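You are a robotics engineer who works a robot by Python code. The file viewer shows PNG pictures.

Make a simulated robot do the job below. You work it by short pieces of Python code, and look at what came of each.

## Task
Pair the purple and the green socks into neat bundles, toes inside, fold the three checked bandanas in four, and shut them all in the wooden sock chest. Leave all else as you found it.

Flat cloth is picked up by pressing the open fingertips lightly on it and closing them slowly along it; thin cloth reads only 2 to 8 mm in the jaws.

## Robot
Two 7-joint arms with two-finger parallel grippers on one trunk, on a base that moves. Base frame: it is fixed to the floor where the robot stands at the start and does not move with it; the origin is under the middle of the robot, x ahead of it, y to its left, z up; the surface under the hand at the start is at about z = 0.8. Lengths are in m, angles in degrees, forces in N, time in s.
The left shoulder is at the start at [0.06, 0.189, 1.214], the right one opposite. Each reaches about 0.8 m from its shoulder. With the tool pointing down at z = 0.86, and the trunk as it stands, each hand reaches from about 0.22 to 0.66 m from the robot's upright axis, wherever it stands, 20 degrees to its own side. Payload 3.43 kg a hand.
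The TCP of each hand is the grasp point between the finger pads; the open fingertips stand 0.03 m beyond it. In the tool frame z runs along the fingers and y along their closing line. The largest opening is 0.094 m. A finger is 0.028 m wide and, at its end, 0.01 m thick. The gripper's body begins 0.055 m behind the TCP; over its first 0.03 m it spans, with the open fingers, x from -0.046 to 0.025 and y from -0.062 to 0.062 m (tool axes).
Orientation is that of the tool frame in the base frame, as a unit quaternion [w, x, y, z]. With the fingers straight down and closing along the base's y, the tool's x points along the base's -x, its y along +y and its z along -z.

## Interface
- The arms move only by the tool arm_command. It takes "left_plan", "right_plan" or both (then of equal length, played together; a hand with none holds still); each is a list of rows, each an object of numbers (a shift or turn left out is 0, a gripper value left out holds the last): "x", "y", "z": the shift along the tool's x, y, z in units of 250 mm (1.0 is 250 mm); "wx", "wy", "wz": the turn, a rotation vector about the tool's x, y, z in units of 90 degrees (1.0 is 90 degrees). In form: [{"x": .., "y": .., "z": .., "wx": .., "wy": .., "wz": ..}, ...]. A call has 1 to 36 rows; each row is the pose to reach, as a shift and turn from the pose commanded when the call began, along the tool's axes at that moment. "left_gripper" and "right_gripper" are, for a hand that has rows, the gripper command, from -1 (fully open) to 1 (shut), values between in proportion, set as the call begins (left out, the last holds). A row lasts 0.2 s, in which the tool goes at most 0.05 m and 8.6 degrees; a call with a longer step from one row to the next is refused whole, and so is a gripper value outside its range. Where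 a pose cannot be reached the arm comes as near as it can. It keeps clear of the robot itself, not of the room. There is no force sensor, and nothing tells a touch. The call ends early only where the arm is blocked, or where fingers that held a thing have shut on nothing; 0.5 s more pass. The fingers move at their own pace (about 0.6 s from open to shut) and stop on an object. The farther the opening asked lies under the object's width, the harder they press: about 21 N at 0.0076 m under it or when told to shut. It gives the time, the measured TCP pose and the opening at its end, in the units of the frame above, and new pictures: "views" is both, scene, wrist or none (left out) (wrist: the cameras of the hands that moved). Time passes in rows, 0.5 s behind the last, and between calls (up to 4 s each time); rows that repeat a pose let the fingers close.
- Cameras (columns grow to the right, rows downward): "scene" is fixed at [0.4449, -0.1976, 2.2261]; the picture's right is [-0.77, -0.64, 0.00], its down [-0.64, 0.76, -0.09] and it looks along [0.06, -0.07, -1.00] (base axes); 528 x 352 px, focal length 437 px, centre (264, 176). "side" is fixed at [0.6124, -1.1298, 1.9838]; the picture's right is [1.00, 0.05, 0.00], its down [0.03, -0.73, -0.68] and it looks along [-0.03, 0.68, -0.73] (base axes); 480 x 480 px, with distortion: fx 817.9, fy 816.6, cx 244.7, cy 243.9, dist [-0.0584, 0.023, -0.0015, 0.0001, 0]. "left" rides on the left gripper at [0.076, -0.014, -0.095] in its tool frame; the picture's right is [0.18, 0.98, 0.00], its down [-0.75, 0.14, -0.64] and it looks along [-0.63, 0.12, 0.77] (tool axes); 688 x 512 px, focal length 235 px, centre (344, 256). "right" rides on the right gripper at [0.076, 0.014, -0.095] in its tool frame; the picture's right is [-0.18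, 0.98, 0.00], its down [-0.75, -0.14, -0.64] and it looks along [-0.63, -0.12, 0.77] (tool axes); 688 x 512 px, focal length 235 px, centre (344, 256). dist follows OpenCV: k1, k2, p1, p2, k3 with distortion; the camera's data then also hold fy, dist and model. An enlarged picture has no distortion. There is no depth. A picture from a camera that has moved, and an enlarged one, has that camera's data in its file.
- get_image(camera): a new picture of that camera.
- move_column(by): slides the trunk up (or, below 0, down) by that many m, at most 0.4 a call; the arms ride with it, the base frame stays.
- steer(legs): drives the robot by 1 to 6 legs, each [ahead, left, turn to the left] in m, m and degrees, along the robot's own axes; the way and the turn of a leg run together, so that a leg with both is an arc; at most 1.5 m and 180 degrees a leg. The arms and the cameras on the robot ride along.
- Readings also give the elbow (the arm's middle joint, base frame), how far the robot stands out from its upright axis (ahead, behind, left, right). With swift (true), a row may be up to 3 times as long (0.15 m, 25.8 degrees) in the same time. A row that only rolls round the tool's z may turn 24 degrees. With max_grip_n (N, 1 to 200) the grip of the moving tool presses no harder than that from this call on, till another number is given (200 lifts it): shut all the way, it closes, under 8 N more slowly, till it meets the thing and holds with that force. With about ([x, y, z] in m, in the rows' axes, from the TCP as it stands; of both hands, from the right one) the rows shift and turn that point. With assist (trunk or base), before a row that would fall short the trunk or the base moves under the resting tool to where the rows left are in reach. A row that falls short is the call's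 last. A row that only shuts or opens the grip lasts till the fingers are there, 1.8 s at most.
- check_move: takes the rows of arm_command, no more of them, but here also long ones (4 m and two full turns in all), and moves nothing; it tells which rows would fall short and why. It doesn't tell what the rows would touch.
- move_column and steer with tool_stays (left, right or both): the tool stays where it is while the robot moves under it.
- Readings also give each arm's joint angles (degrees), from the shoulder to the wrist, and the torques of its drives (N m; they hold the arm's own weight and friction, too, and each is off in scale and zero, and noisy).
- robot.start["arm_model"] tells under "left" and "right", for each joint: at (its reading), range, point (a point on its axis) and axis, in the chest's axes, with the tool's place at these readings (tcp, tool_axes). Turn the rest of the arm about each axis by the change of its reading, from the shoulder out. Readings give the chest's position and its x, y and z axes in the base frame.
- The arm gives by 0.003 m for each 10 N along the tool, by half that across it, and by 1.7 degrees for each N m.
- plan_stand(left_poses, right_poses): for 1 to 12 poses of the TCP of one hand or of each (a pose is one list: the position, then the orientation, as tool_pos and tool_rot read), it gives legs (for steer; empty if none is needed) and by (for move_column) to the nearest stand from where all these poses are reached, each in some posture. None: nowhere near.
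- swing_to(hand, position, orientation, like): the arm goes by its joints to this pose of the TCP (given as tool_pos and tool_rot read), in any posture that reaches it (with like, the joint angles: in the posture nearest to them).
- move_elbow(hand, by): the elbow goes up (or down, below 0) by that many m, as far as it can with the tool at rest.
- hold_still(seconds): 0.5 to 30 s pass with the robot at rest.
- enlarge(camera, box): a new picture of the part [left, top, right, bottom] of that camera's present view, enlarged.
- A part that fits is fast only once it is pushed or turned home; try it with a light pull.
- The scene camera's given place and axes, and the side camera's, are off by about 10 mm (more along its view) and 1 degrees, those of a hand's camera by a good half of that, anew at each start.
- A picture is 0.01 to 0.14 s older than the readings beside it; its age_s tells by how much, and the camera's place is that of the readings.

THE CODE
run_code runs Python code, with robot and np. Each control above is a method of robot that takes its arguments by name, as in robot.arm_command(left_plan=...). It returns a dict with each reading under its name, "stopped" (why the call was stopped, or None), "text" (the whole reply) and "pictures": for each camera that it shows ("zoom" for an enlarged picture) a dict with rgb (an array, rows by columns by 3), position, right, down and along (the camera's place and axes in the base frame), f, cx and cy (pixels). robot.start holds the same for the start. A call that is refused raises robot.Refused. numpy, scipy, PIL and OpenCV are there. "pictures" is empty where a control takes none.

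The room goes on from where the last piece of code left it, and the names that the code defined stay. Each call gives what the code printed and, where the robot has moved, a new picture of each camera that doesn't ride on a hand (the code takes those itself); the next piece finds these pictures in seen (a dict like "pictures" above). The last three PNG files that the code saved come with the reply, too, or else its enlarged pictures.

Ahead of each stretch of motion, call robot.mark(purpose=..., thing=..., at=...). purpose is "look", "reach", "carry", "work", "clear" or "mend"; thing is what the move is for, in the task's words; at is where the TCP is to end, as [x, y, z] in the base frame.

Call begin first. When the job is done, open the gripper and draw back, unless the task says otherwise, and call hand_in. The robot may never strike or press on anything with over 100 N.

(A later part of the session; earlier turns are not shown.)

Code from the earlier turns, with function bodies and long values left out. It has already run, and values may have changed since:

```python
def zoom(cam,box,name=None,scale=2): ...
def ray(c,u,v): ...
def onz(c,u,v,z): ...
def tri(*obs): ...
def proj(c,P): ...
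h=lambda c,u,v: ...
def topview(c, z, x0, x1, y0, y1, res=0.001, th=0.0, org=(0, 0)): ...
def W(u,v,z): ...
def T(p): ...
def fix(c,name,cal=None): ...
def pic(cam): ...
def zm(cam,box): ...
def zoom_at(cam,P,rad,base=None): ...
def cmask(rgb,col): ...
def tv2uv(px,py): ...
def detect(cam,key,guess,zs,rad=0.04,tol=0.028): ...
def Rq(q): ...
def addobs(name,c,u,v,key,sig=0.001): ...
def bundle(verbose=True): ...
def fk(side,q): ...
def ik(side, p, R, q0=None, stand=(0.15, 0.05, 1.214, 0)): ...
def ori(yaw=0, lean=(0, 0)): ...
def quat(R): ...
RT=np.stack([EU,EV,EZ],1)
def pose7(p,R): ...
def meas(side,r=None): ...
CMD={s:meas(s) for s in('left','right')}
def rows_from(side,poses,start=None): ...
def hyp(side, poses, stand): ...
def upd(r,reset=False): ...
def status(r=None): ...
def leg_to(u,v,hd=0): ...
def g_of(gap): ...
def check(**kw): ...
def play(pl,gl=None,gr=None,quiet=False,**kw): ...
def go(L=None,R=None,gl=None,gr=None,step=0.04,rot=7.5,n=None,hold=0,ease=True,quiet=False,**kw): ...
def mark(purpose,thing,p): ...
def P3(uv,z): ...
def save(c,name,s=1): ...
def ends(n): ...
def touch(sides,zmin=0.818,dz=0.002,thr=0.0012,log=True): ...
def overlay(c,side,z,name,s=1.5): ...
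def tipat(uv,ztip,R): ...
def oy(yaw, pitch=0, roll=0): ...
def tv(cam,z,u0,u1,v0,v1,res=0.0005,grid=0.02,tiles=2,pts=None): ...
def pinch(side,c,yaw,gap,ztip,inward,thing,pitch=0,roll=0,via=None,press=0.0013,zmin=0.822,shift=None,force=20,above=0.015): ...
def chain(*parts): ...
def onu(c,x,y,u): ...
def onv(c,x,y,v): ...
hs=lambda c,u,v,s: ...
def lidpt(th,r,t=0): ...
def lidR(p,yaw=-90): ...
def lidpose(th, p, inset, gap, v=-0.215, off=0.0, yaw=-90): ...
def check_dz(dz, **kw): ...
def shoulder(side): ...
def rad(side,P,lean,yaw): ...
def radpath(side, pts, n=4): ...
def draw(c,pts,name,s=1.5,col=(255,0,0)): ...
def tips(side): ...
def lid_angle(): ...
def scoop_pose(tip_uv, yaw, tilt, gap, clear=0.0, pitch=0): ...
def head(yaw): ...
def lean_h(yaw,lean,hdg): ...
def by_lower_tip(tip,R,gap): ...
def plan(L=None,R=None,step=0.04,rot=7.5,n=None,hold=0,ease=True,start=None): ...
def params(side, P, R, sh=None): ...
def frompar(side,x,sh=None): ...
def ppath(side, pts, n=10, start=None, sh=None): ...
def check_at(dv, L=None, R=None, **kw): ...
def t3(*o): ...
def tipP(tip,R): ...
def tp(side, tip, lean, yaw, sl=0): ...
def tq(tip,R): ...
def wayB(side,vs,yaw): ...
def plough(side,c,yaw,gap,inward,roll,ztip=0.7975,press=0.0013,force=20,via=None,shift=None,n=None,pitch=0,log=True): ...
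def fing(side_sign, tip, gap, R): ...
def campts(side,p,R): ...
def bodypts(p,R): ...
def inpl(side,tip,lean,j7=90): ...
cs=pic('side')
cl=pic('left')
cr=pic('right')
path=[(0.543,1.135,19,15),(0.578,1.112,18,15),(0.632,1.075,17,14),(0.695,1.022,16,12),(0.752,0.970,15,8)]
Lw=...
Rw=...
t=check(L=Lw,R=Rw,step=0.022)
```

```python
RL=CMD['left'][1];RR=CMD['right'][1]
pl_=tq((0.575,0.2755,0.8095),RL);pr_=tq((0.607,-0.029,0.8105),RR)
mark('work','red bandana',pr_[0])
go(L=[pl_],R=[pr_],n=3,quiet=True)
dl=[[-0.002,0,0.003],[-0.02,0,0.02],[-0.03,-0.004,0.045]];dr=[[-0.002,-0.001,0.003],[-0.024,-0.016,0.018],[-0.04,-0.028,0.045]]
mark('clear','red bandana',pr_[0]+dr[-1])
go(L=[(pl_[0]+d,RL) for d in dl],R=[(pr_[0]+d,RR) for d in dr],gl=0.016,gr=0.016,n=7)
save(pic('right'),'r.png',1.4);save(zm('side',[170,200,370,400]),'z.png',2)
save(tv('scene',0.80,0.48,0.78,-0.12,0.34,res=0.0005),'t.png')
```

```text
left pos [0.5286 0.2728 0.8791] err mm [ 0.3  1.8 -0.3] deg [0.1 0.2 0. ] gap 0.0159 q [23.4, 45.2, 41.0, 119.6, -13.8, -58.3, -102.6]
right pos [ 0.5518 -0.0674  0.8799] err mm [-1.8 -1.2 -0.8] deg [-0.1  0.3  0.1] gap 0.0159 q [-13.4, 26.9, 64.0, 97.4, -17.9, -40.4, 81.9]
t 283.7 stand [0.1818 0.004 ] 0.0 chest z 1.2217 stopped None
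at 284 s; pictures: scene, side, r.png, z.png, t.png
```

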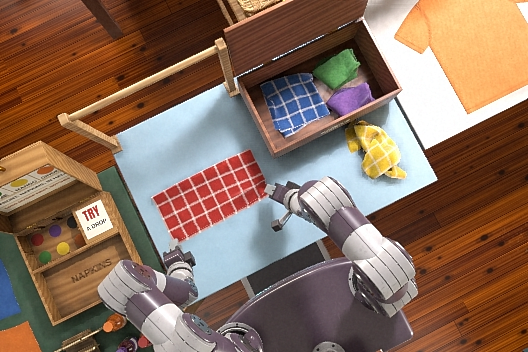

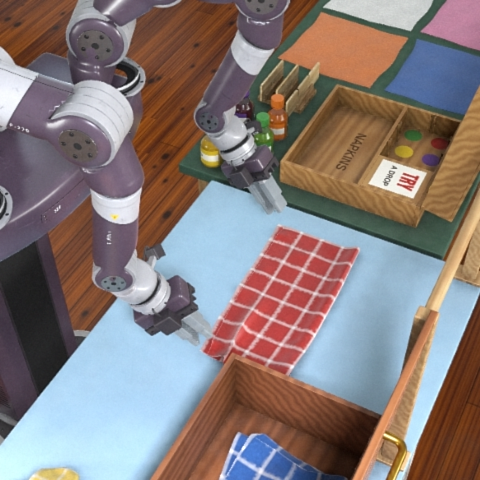

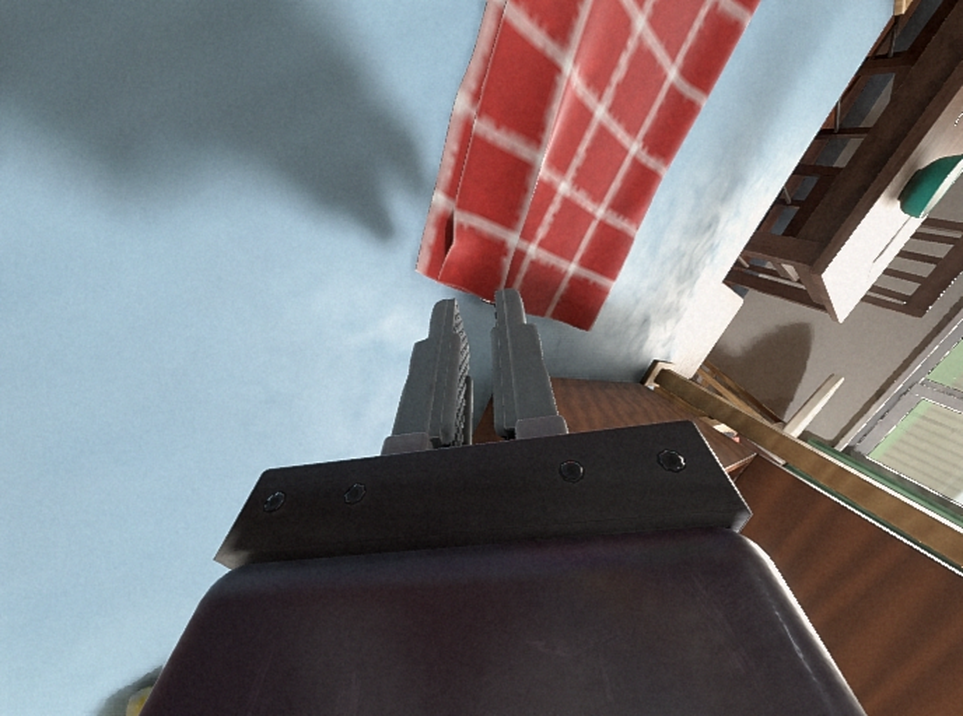

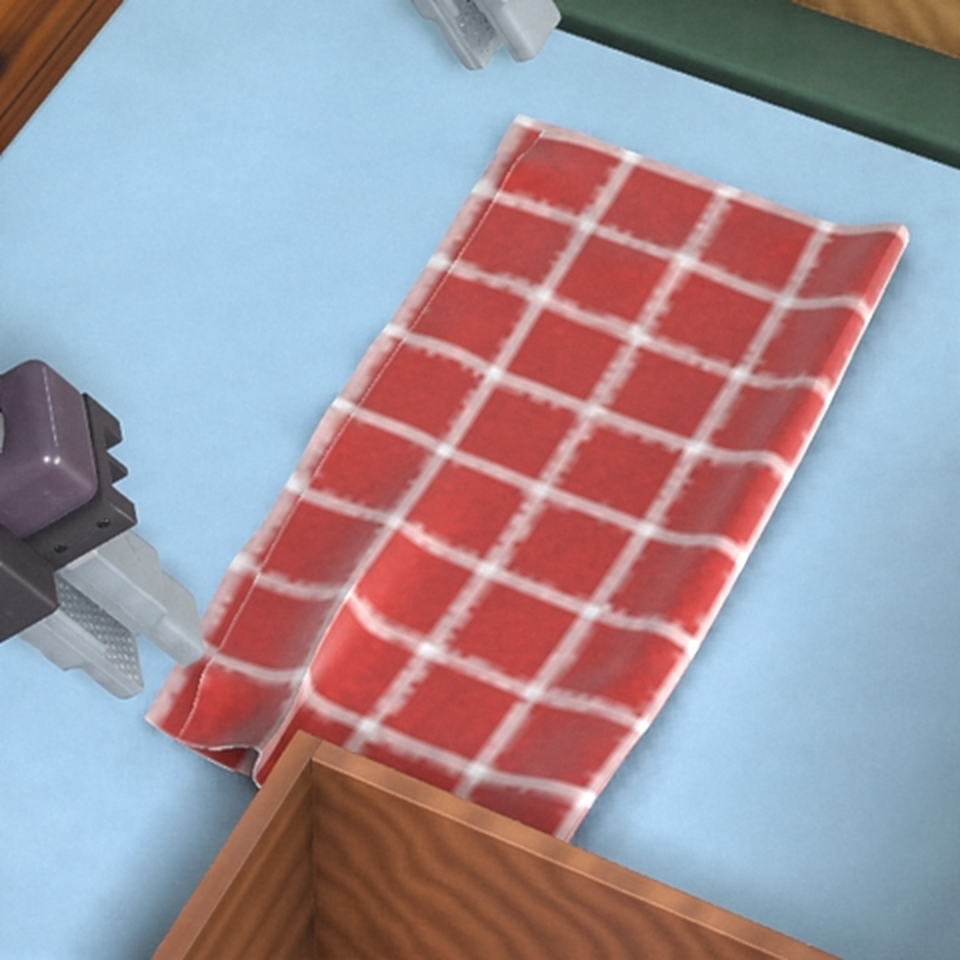

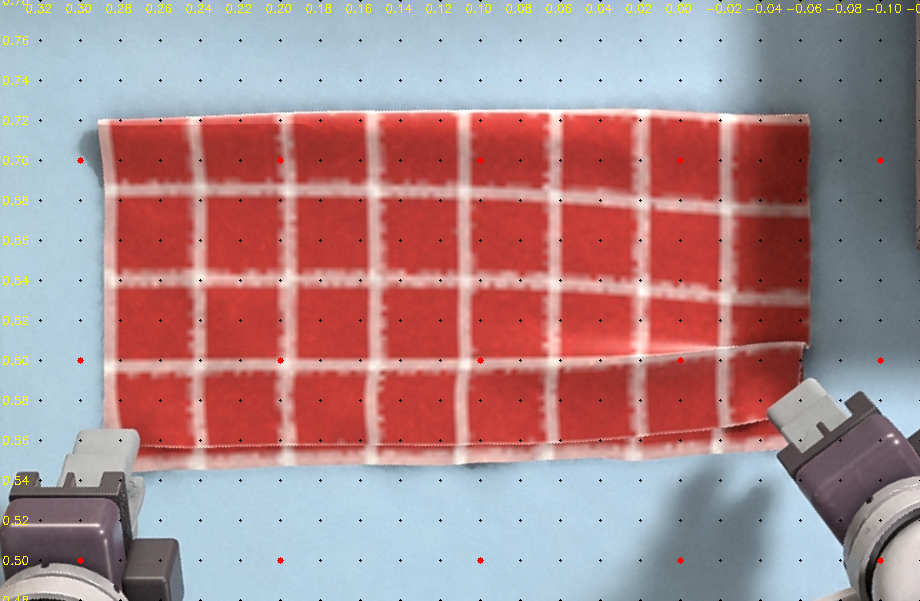

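```python
cl=pic('left');p,R=meas('left')
for x,y in((178,552),(852,602),(263,436),(780,494)):
    o,d=ray(*hs(cl,x,y,1.5));o=R.T@(T(o)-p);d=R.T@(RT.T@d)
    print([(o+d*(0.025-o[0])/d[0]).round(4)])
Lw=ppath('left',[tp('left',(0.58,0.19,0.868),22,-62),tp('left',(0.625,0.04,0.862),6,-18),(tipat((0.642,-0.044),0.818,oy(0,0,1.8)),oy(0,0,1.8))])
Rw=ppath('right',[tp('right',(0.55,-0.13,0.90),28,-45,4),tp('right',(0.52,-0.21,0.925),23,-35),tp('right',(0.51,-0.24,0.93),20,-30)])
t=check(L=Lw,R=Rw)
if 'short' not in t:
    mark('reach','red bandana',Lw[-1][0])
    go(L=Lw,R=Rw,gl=0.042,gr=0.056)
    cl=pic('left');save(cl,'l.png',1.5);save(pic('right'),'r.png',1.5)
    save(tv('left',0.801,0.54,0.74,-0.14,0.04,res=0.00025),'t.png')
```

```text
[array([ 0.025 , -0.0452, -0.0756])]
[array([ 0.025 ,  0.0478, -0.075 ])]
[array([ 0.025 , -0.045 , -0.0575])]
[array([ 0.025 ,  0.047 , -0.0567])]
16 rows: every row is in reach
left pos [ 0.6418 -0.044   0.8473] err mm [-0.2  0.9 -0.7] deg [-0.1  0.1  0. ] gap 0.0419 q [-31.3, 70.2, 6.9, 75.5, -2.9, 28.3, 34.2]
right pos [ 0.4985 -0.2391  0.9572] err mm [-1.5 -1.3 -1. ] deg [ 0.2  0.1 -0.1] gap 0.0558 q [12.1, 3.7, 59.0, 119.4, 0.0, -22.0, 17.6]
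t 288.0 stand [0.1818 0.004 ] 0.0 chest z 1.2216 stopped None
at 288 s; pictures: scene, side, l.png, r.png, t.png
```

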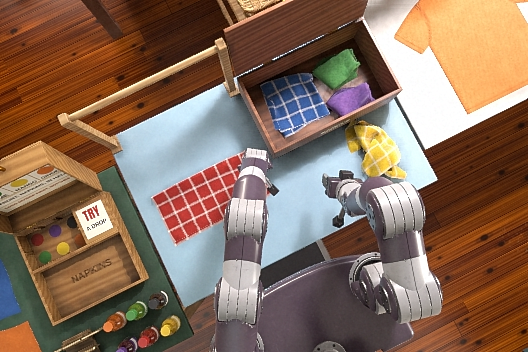

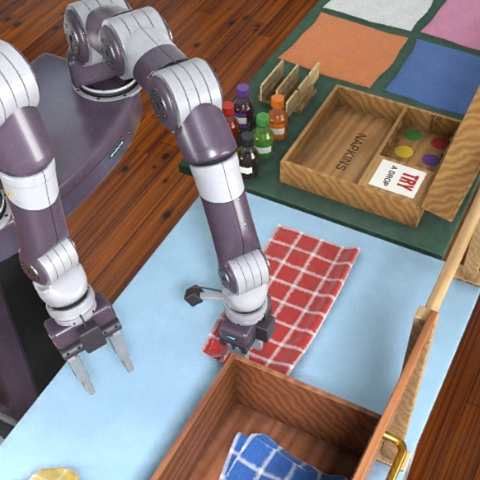

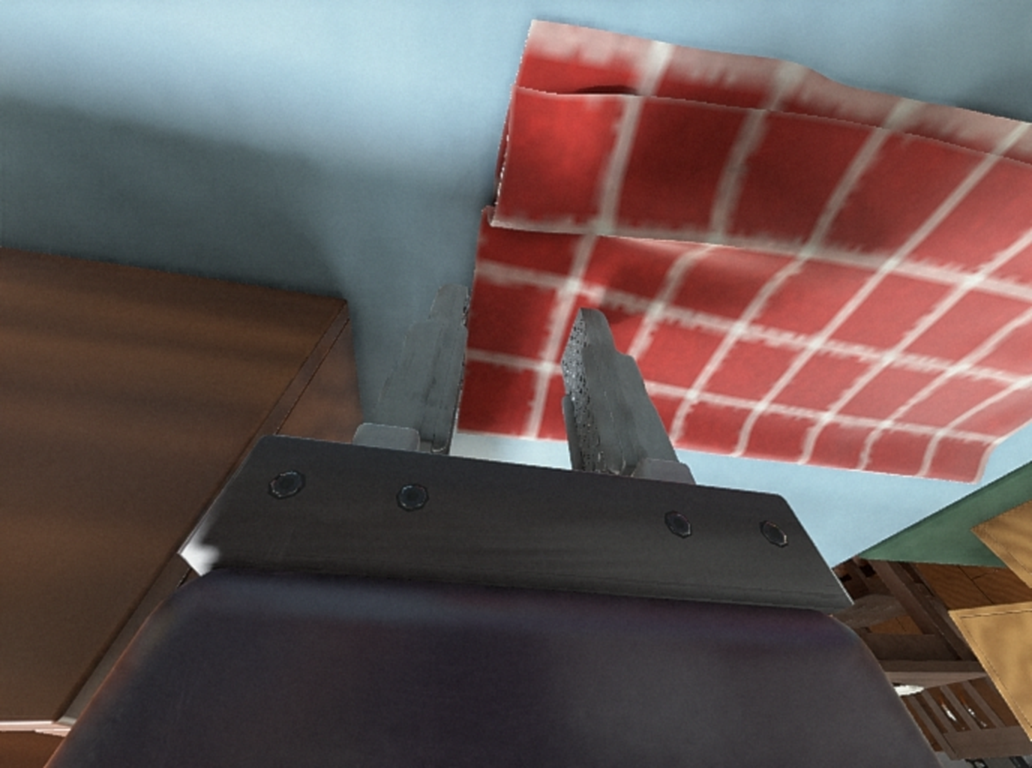

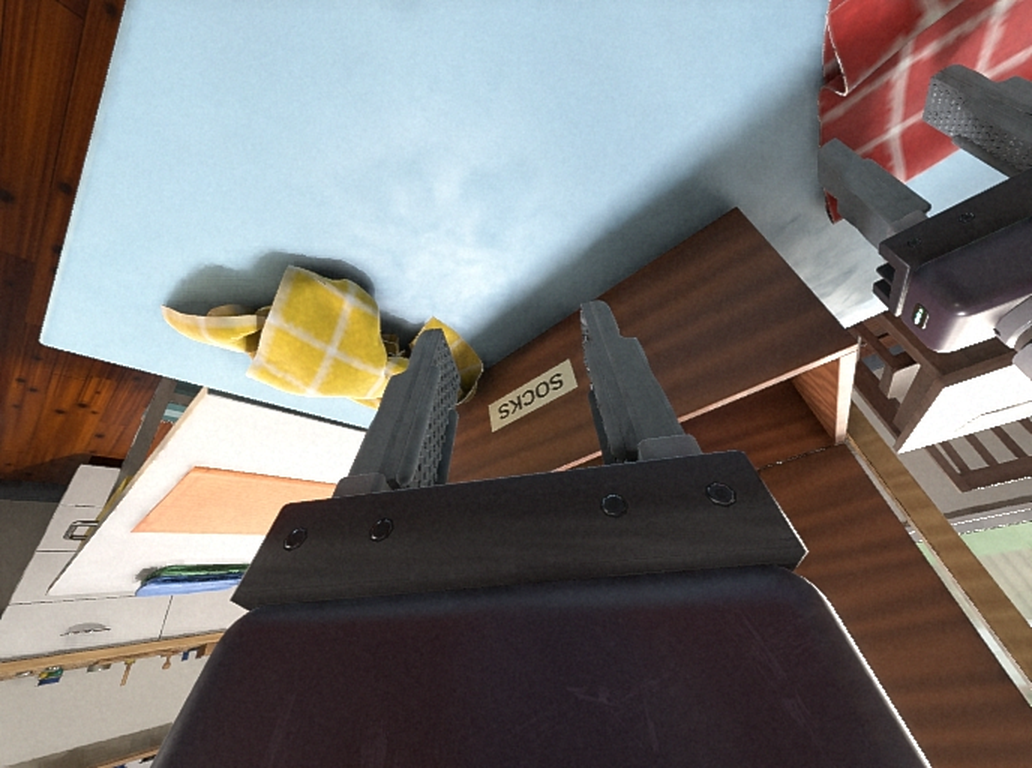

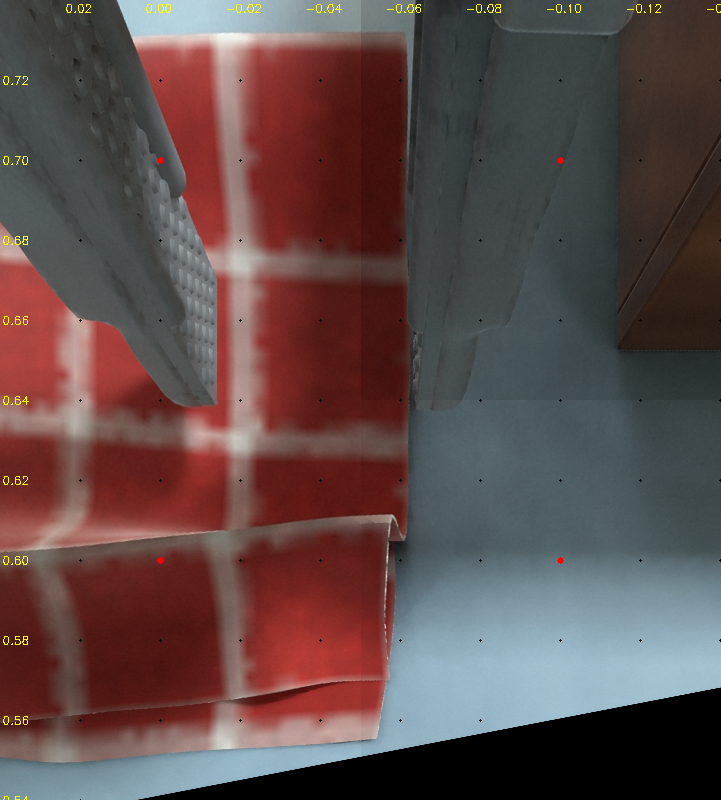

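```python
mark('reach','red bandana',tipat((0.641,-0.026),0.7975,oy(0,0,2)))
plough('left',(0.641,-0.045),0,0.042,(0,1),2.2,ztip=0.797)
save(tv('left',0.799,0.54,0.74,-0.10,0.06,res=0.00025),'t.png');save(zm('right',[490,10,688,160]),'r.png',1.4)
```

```text
first touch err 1.3 [ 0.6409 -0.0446  0.8283]
left pos [ 0.6409 -0.0272  0.8285] err mm [-0.1 -0.   1.7] deg [-0.1 -0.   0. ] gap 0.0042 q [-29.7, 72.0, 8.1, 74.9, -4.1, 26.0, 33.7]
right pos [ 0.4982 -0.239   0.9575] err mm [-1.7 -1.2 -0.7] deg [ 0.2  0.1 -0.1] gap 0.0558 q [11.9, 3.7, 58.9, 119.3, 0.2, -21.9, 17.7]
t 290.1 stand [0.1818 0.004 ] 0.0 chest z 1.2218 stopped None
at 290 s; pictures: scene, side, t.png, r.png
```

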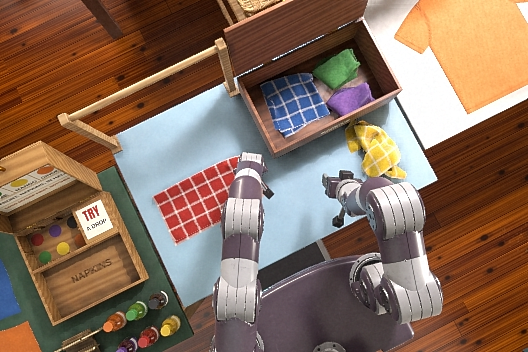

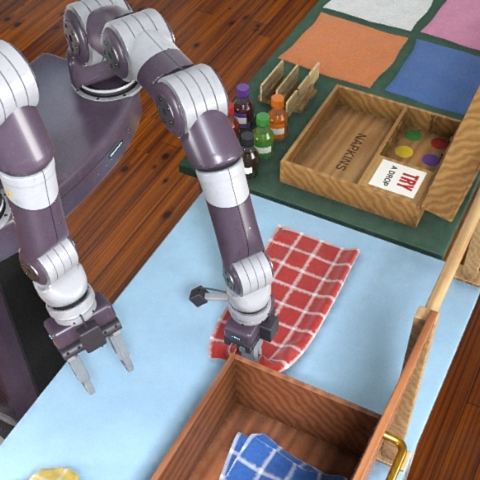

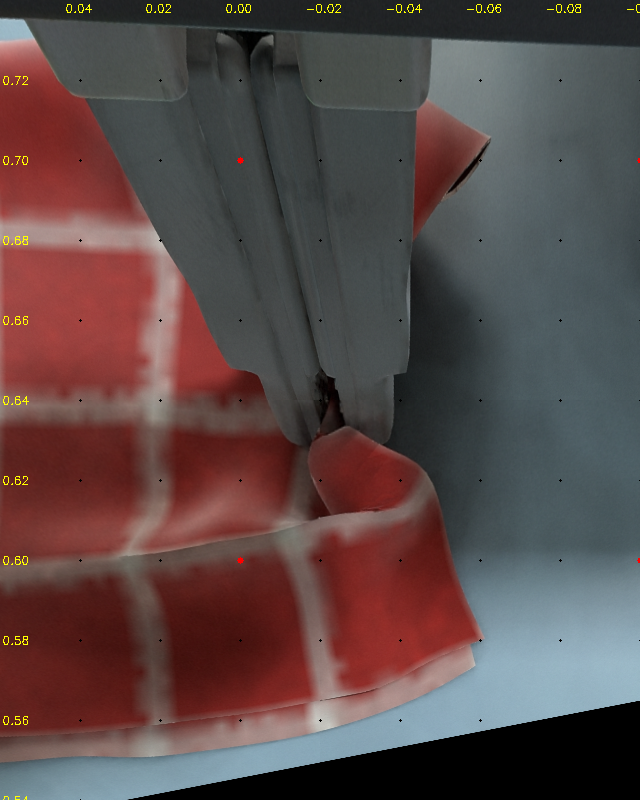

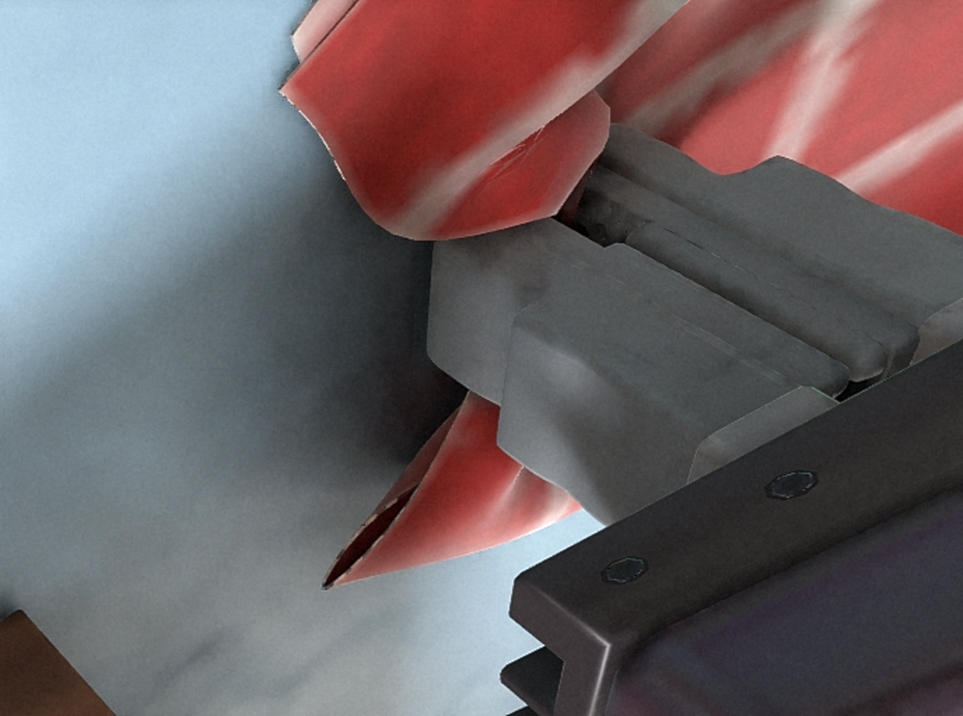

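```python
pts=[(0.641,-0.021,0.83,2),(0.640,0.008,0.878,0),(0.639,0.058,0.908,-5),(0.638,0.115,0.912,-12),(0.637,0.17,0.892,-19),(0.636,0.212,0.856,-27),(0.635,0.238,0.830,-34)]
Lw=[tq((u,v,z),oy(0,0,r)) for u,v,z,r in pts]
t=check(L=Lw,step=0.022)
if 'short' not in t:
    mark('work','red bandana',Lw[-1][0])
    go(L=Lw,step=0.022)
    save(pic('left'),'l.png',1.4);save(zm('side',[200,180,380,360]),'z.png',2)
    save(tv('scene',0.80,0.48,0.78,-0.02,0.34,res=0.0005),'t.png')
```

```text
20 rows: every row is in reach
left pos [0.6346 0.2569 0.8546] err mm [-0.4  2.1 -0.3] deg [ 0.4  0.1 -0.1] gap 0.0029 q [24.3, 63.9, 21.9, 74.3, 45.5, 45.1, -64.0]
right pos [ 0.4987 -0.2377  0.958 ] err mm [-1.2  0.1 -0.2] deg [0.  0.1 0. ] gap 0.0558 q [12.0, 3.6, 58.9, 119.4, 0.1, -21.9, 17.7]
t 294.5 stand [0.1818 0.004 ] 0.0 chest z 1.2217 stopped None
at 295 s; pictures: scene, side, l.png, z.png, t.png
```

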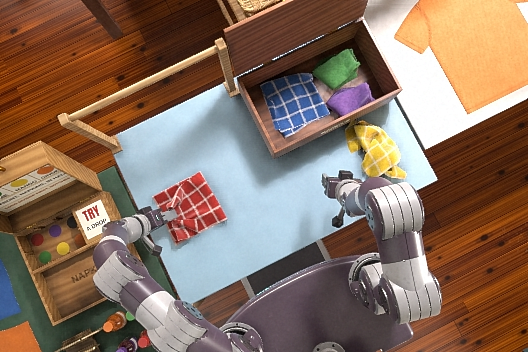

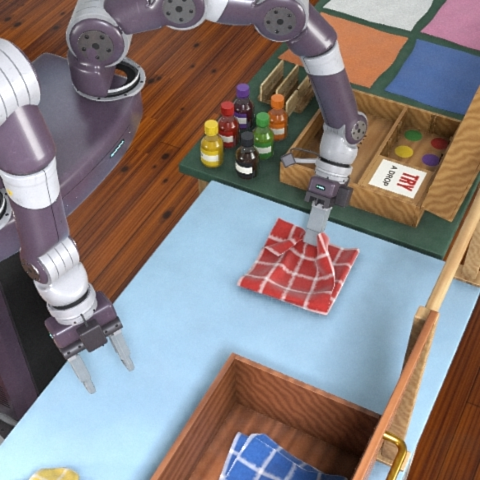

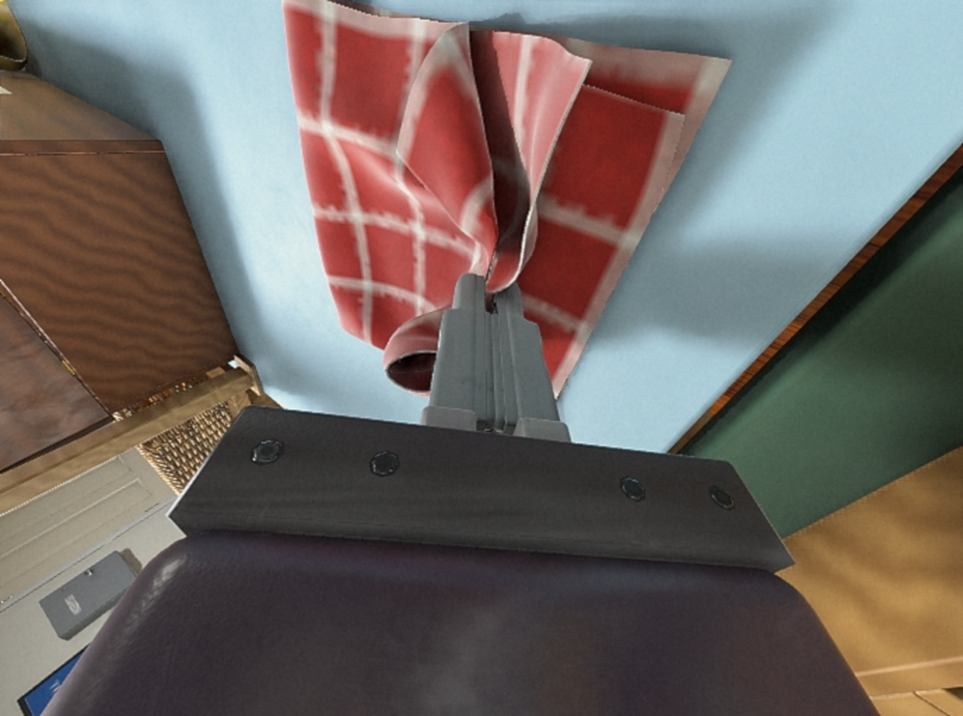

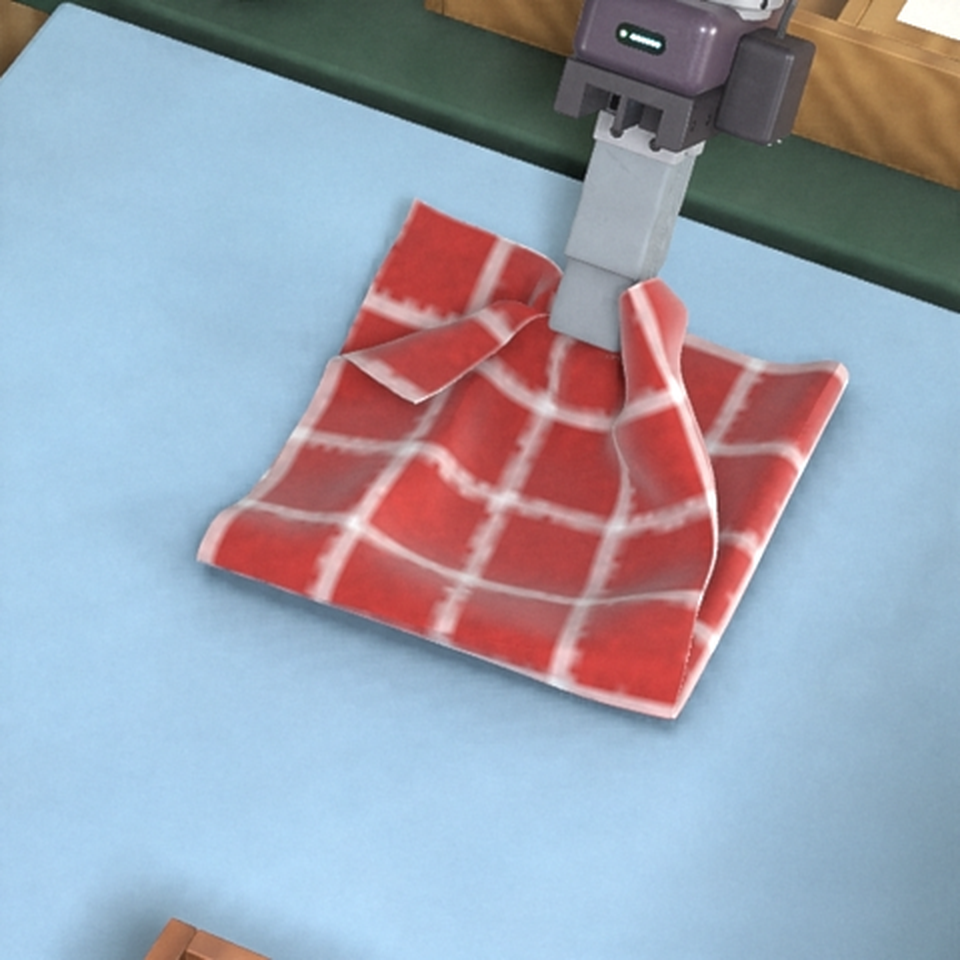

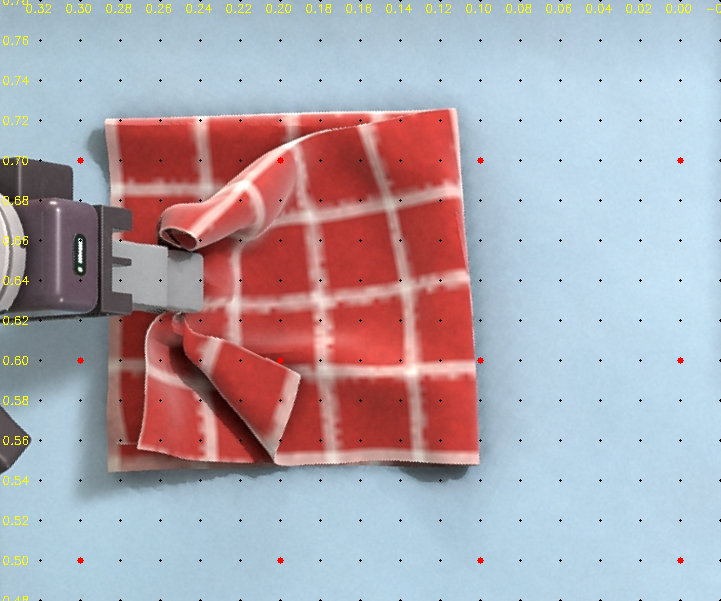

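```python
go(L=[tq((0.640,0.256,0.822),oy(0,0,-36))],n=3,quiet=True)
mark('work','red bandana',fing(-1,(0.64,0.30,0.812),0.036,oy(0,0,-8))[0])
go(L=[fing(-1,(0.640,0.250,0.826),0.036,oy(0,0,-25)),fing(-1,(0.640,0.252,0.815),0.036,oy(0,0,-12))],gl=0.036,n=4,quiet=True)
go(L=[fing(-1,(0.640,0.268,0.811),0.036,oy(0,0,-8)),fing(-1,(0.640,0.296,0.8095),0.036,oy(0,0,-6)),fing(-1,(0.638,0.303,0.828),0.036,oy(0,0,-6)),fing(-1,(0.635,0.298,0.856),0.036,oy(0,0,-6))],step=0.016)
save(pic('left'),'l.png',1.4);save(zm('side',[200,180,380,360]),'z.png',2)
save(tv('scene',0.80,0.48,0.78,-0.02,0.34,res=0.0005),'t.png')
```

```text
left pos [0.6351 0.3213 0.884 ] err mm [0.1 2.2 0. ] deg [ 0.1  0.  -0.1] gap 0.0357 q [20.7, 53.3, 19.9, 86.1, 14.0, 23.4, -33.6]
right pos [ 0.4988 -0.2378  0.9579] err mm [-1.2 -0.  -0.3] deg [0.  0.1 0. ] gap 0.0558 q [12.0, 3.7, 58.9, 119.4, 0.1, -21.9, 17.7]
t 299.0 stand [0.1818 0.004 ] 0.0 chest z 1.2217 stopped None
at 299 s; pictures: scene, side, l.png, z.png, t.png
```

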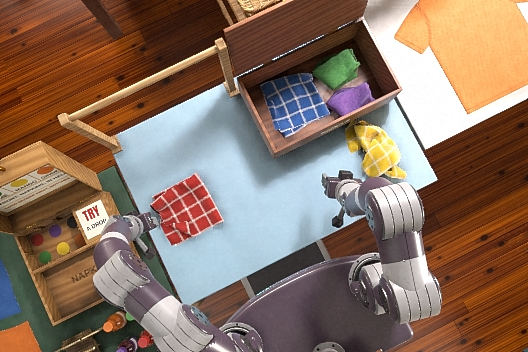

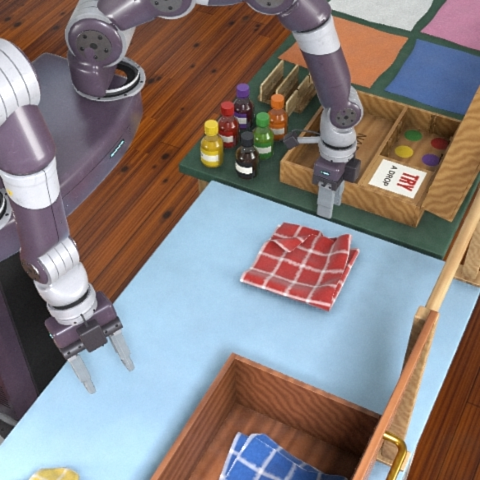

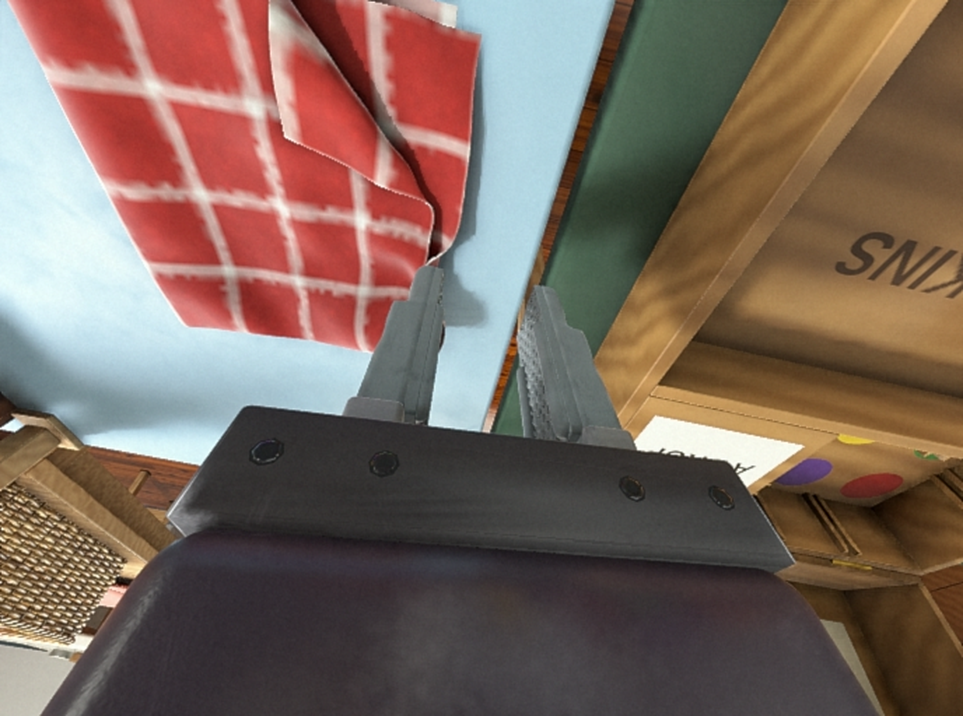

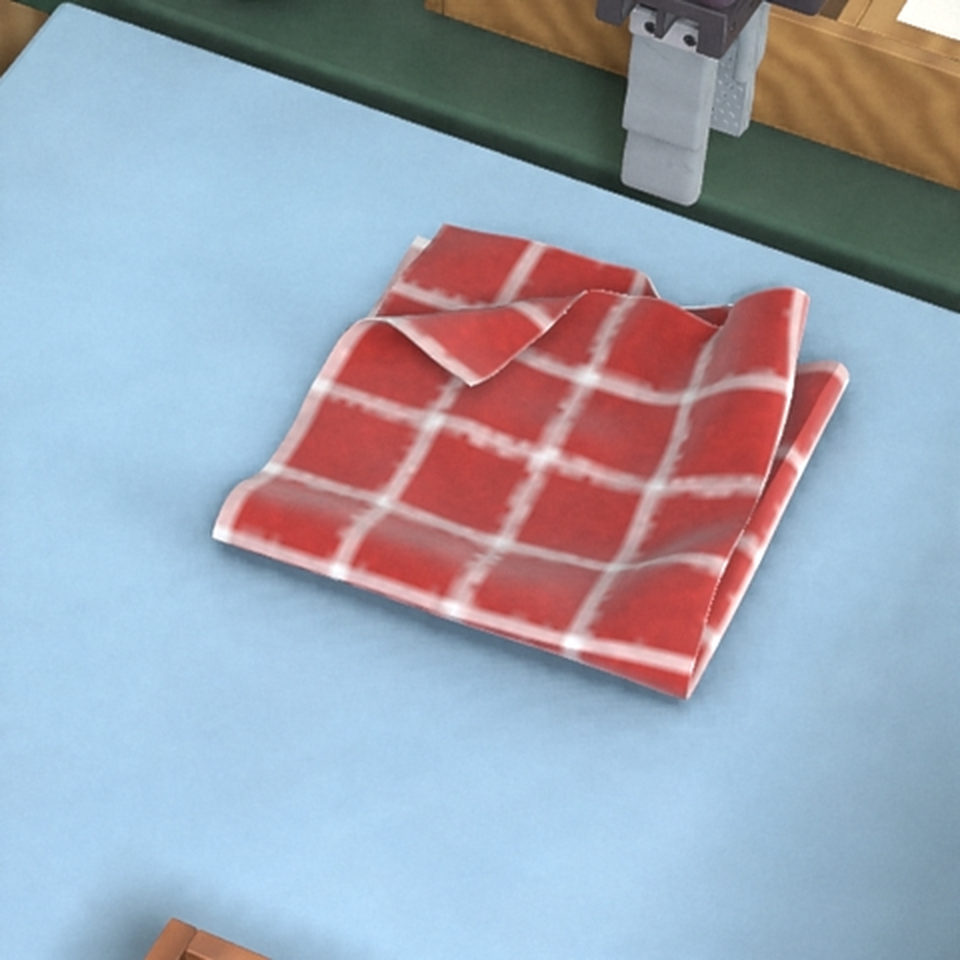

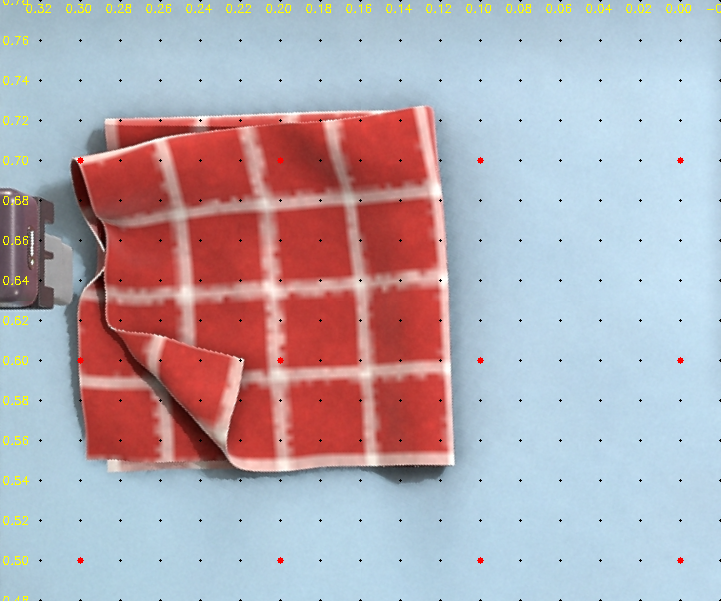

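```python
p1,Rs=scoop_pose((0.632,0.113),2,30,0.056,0.0018)
p2,_=scoop_pose((0.631,0.138),2,30,0.012,0.0016)
Rw=ppath('right',[tp('right',(0.56,-0.10,0.915),20,-18,10),(p1+[-0.005,-0.05,0.045],oy(1,3,28)),(p1+[0,-0.010,0.010],Rs),(p1,Rs)])
t=check(R=Rw)
if 'short' not in t:
    mark('reach','red bandana',p2)
    go(R=Rw,gr=0.056,quiet=True);print((meas('right')[0]-CMD['right'][0]).round(4))
    save(tv('right',0.808,0.53,0.73,0.06,0.22,res=0.00025),'t.png')
    go(R=[(p2,Rs)],gr=0,n=4,hold=2,ease=False,max_grip_n=15)
    save(zm('right',[230,60,470,280]),'r.png',1.4);save(zm('left',[0,0,340,255]),'l.png',1.4)
```

```text
12 rows: every row is in reach
[-0.0038  0.0006 -0.0003]
left pos [0.6348 0.322  0.8833] err mm [-0.2  3.  -0.7] deg [ 0.1  0.1 -0.1] gap 0.0357 q [20.8, 53.2, 20.0, 86.1, 14.1, 23.3, -33.7]
right pos [0.6283 0.1291 0.8322] err mm [-3.   0.9 -0.1] deg [-0.1  0.4  0.5] gap 0.0038 q [-28.2, 78.0, 0.4, 81.6, -102.3, -27.6, 132.7]
t 303.6 stand [0.1818 0.004 ] 0.0 chest z 1.2216 stopped None
at 304 s; pictures: scene, side, t.png, r.png, l.png
```

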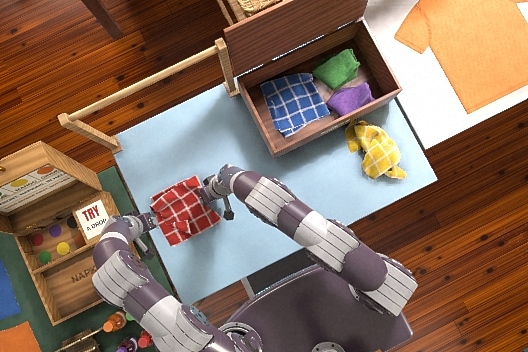

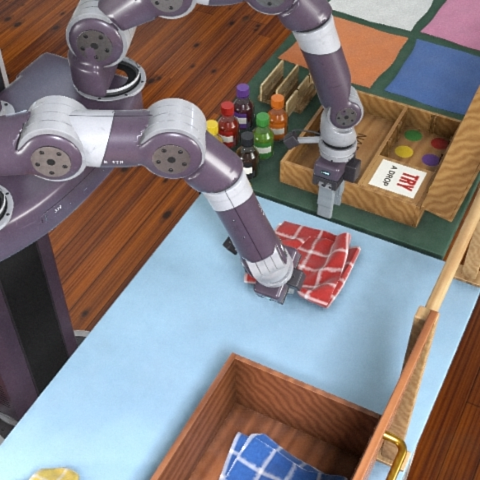

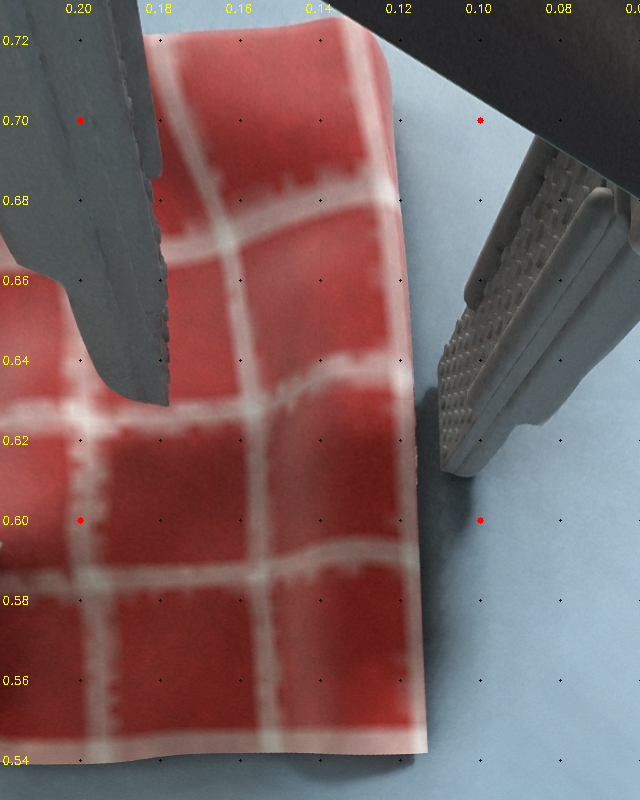

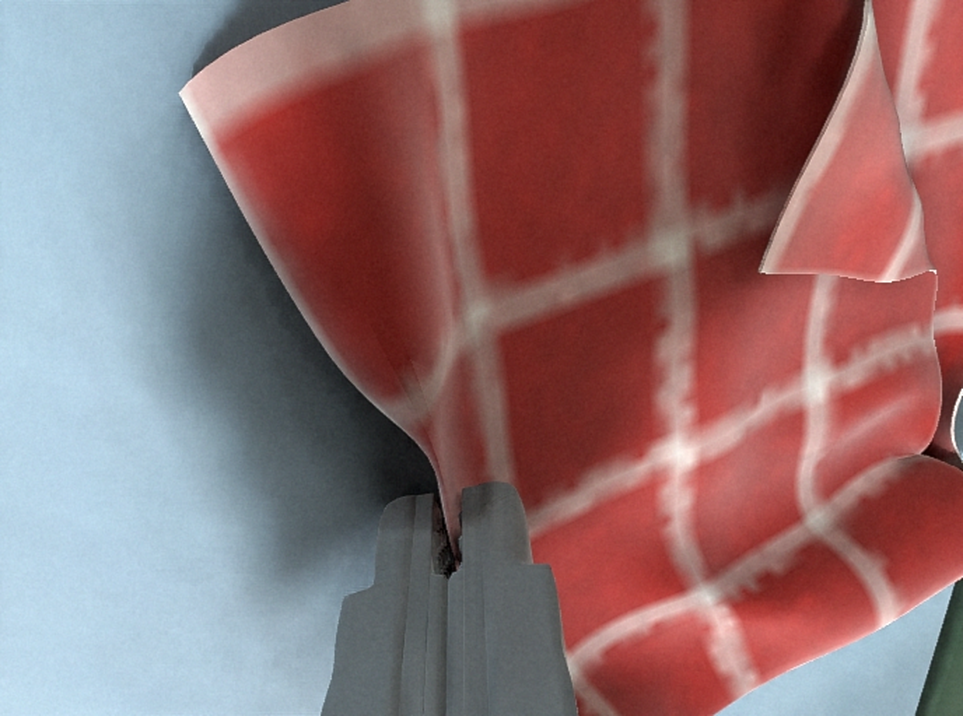

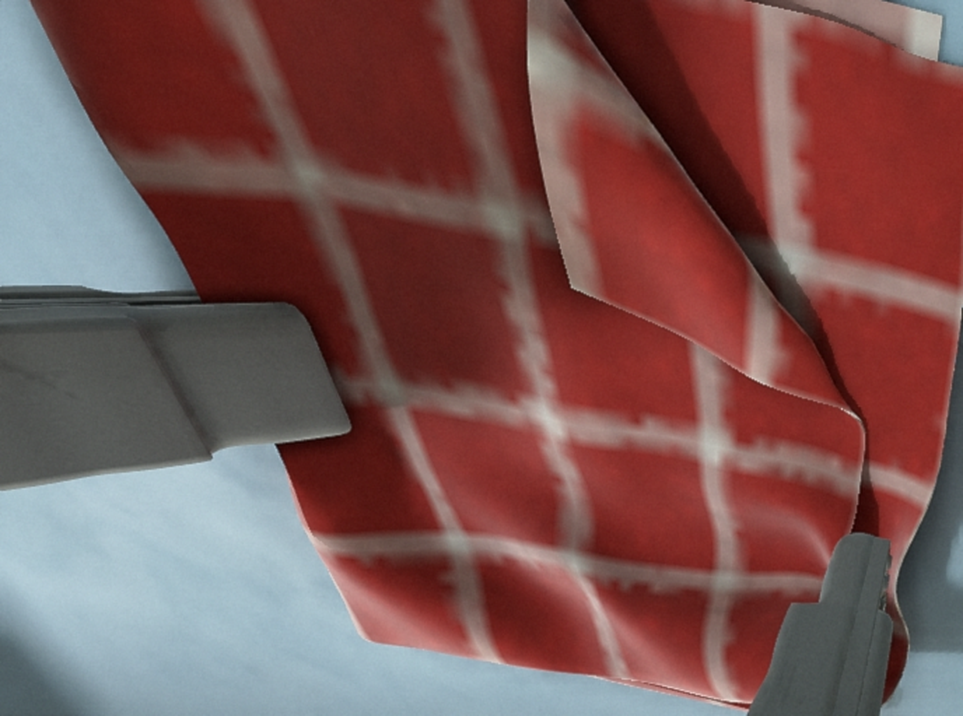

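```python
CMD['right']=(CMD['right'][0]+[-0.003,0,0],CMD['right'][1])
pts=[((0.630,0.141,0.86),0,28),((0.648,0.118,0.96),2,26),((0.705,0.038,1.07),8,25),((0.777,-0.085,1.125),10,25),((0.794,-0.16,1.105),9,25),((0.793,-0.174,1.04),8,25)]
Rw=[tq(t_,oy(0,p_,r_)) for t_,p_,r_ in pts]
t=check(R=Rw,step=0.03)
if 'short' not in t:
    mark('carry','red bandana',tq((0.791,-0.313,0.842),oy(0,8,21))[0])
    go(R=Rw,step=0.03)
    save(zm('scene',[235,50,335,150]),'t.png',2);save(zm('right',[150,40,410,330]),'r.png',1.5);save(zm('side',[220,355,380,480]),'z.png',2)
```

```text
24 rows: every row is in reach
left pos [0.6347 0.321  0.8836] err mm [-0.3  1.9 -0.4] deg [ 0.1  0.1 -0.1] gap 0.0357 q [20.8, 53.1, 20.0, 86.3, 14.2, 23.2, -33.9]
right pos [ 0.7906 -0.186   1.0658] err mm [ 1.3  0.6 -1.1] deg [ 0.1 -0.   0.4] gap 0.0025 q [9.7, 61.2, -10.2, 72.4, -148.6, -57.6, 150.6]
t 309.7 stand [0.1818 0.004 ] 0.0 chest z 1.2217 stopped None
at 310 s; pictures: scene, side, t.png, r.png, z.png
```

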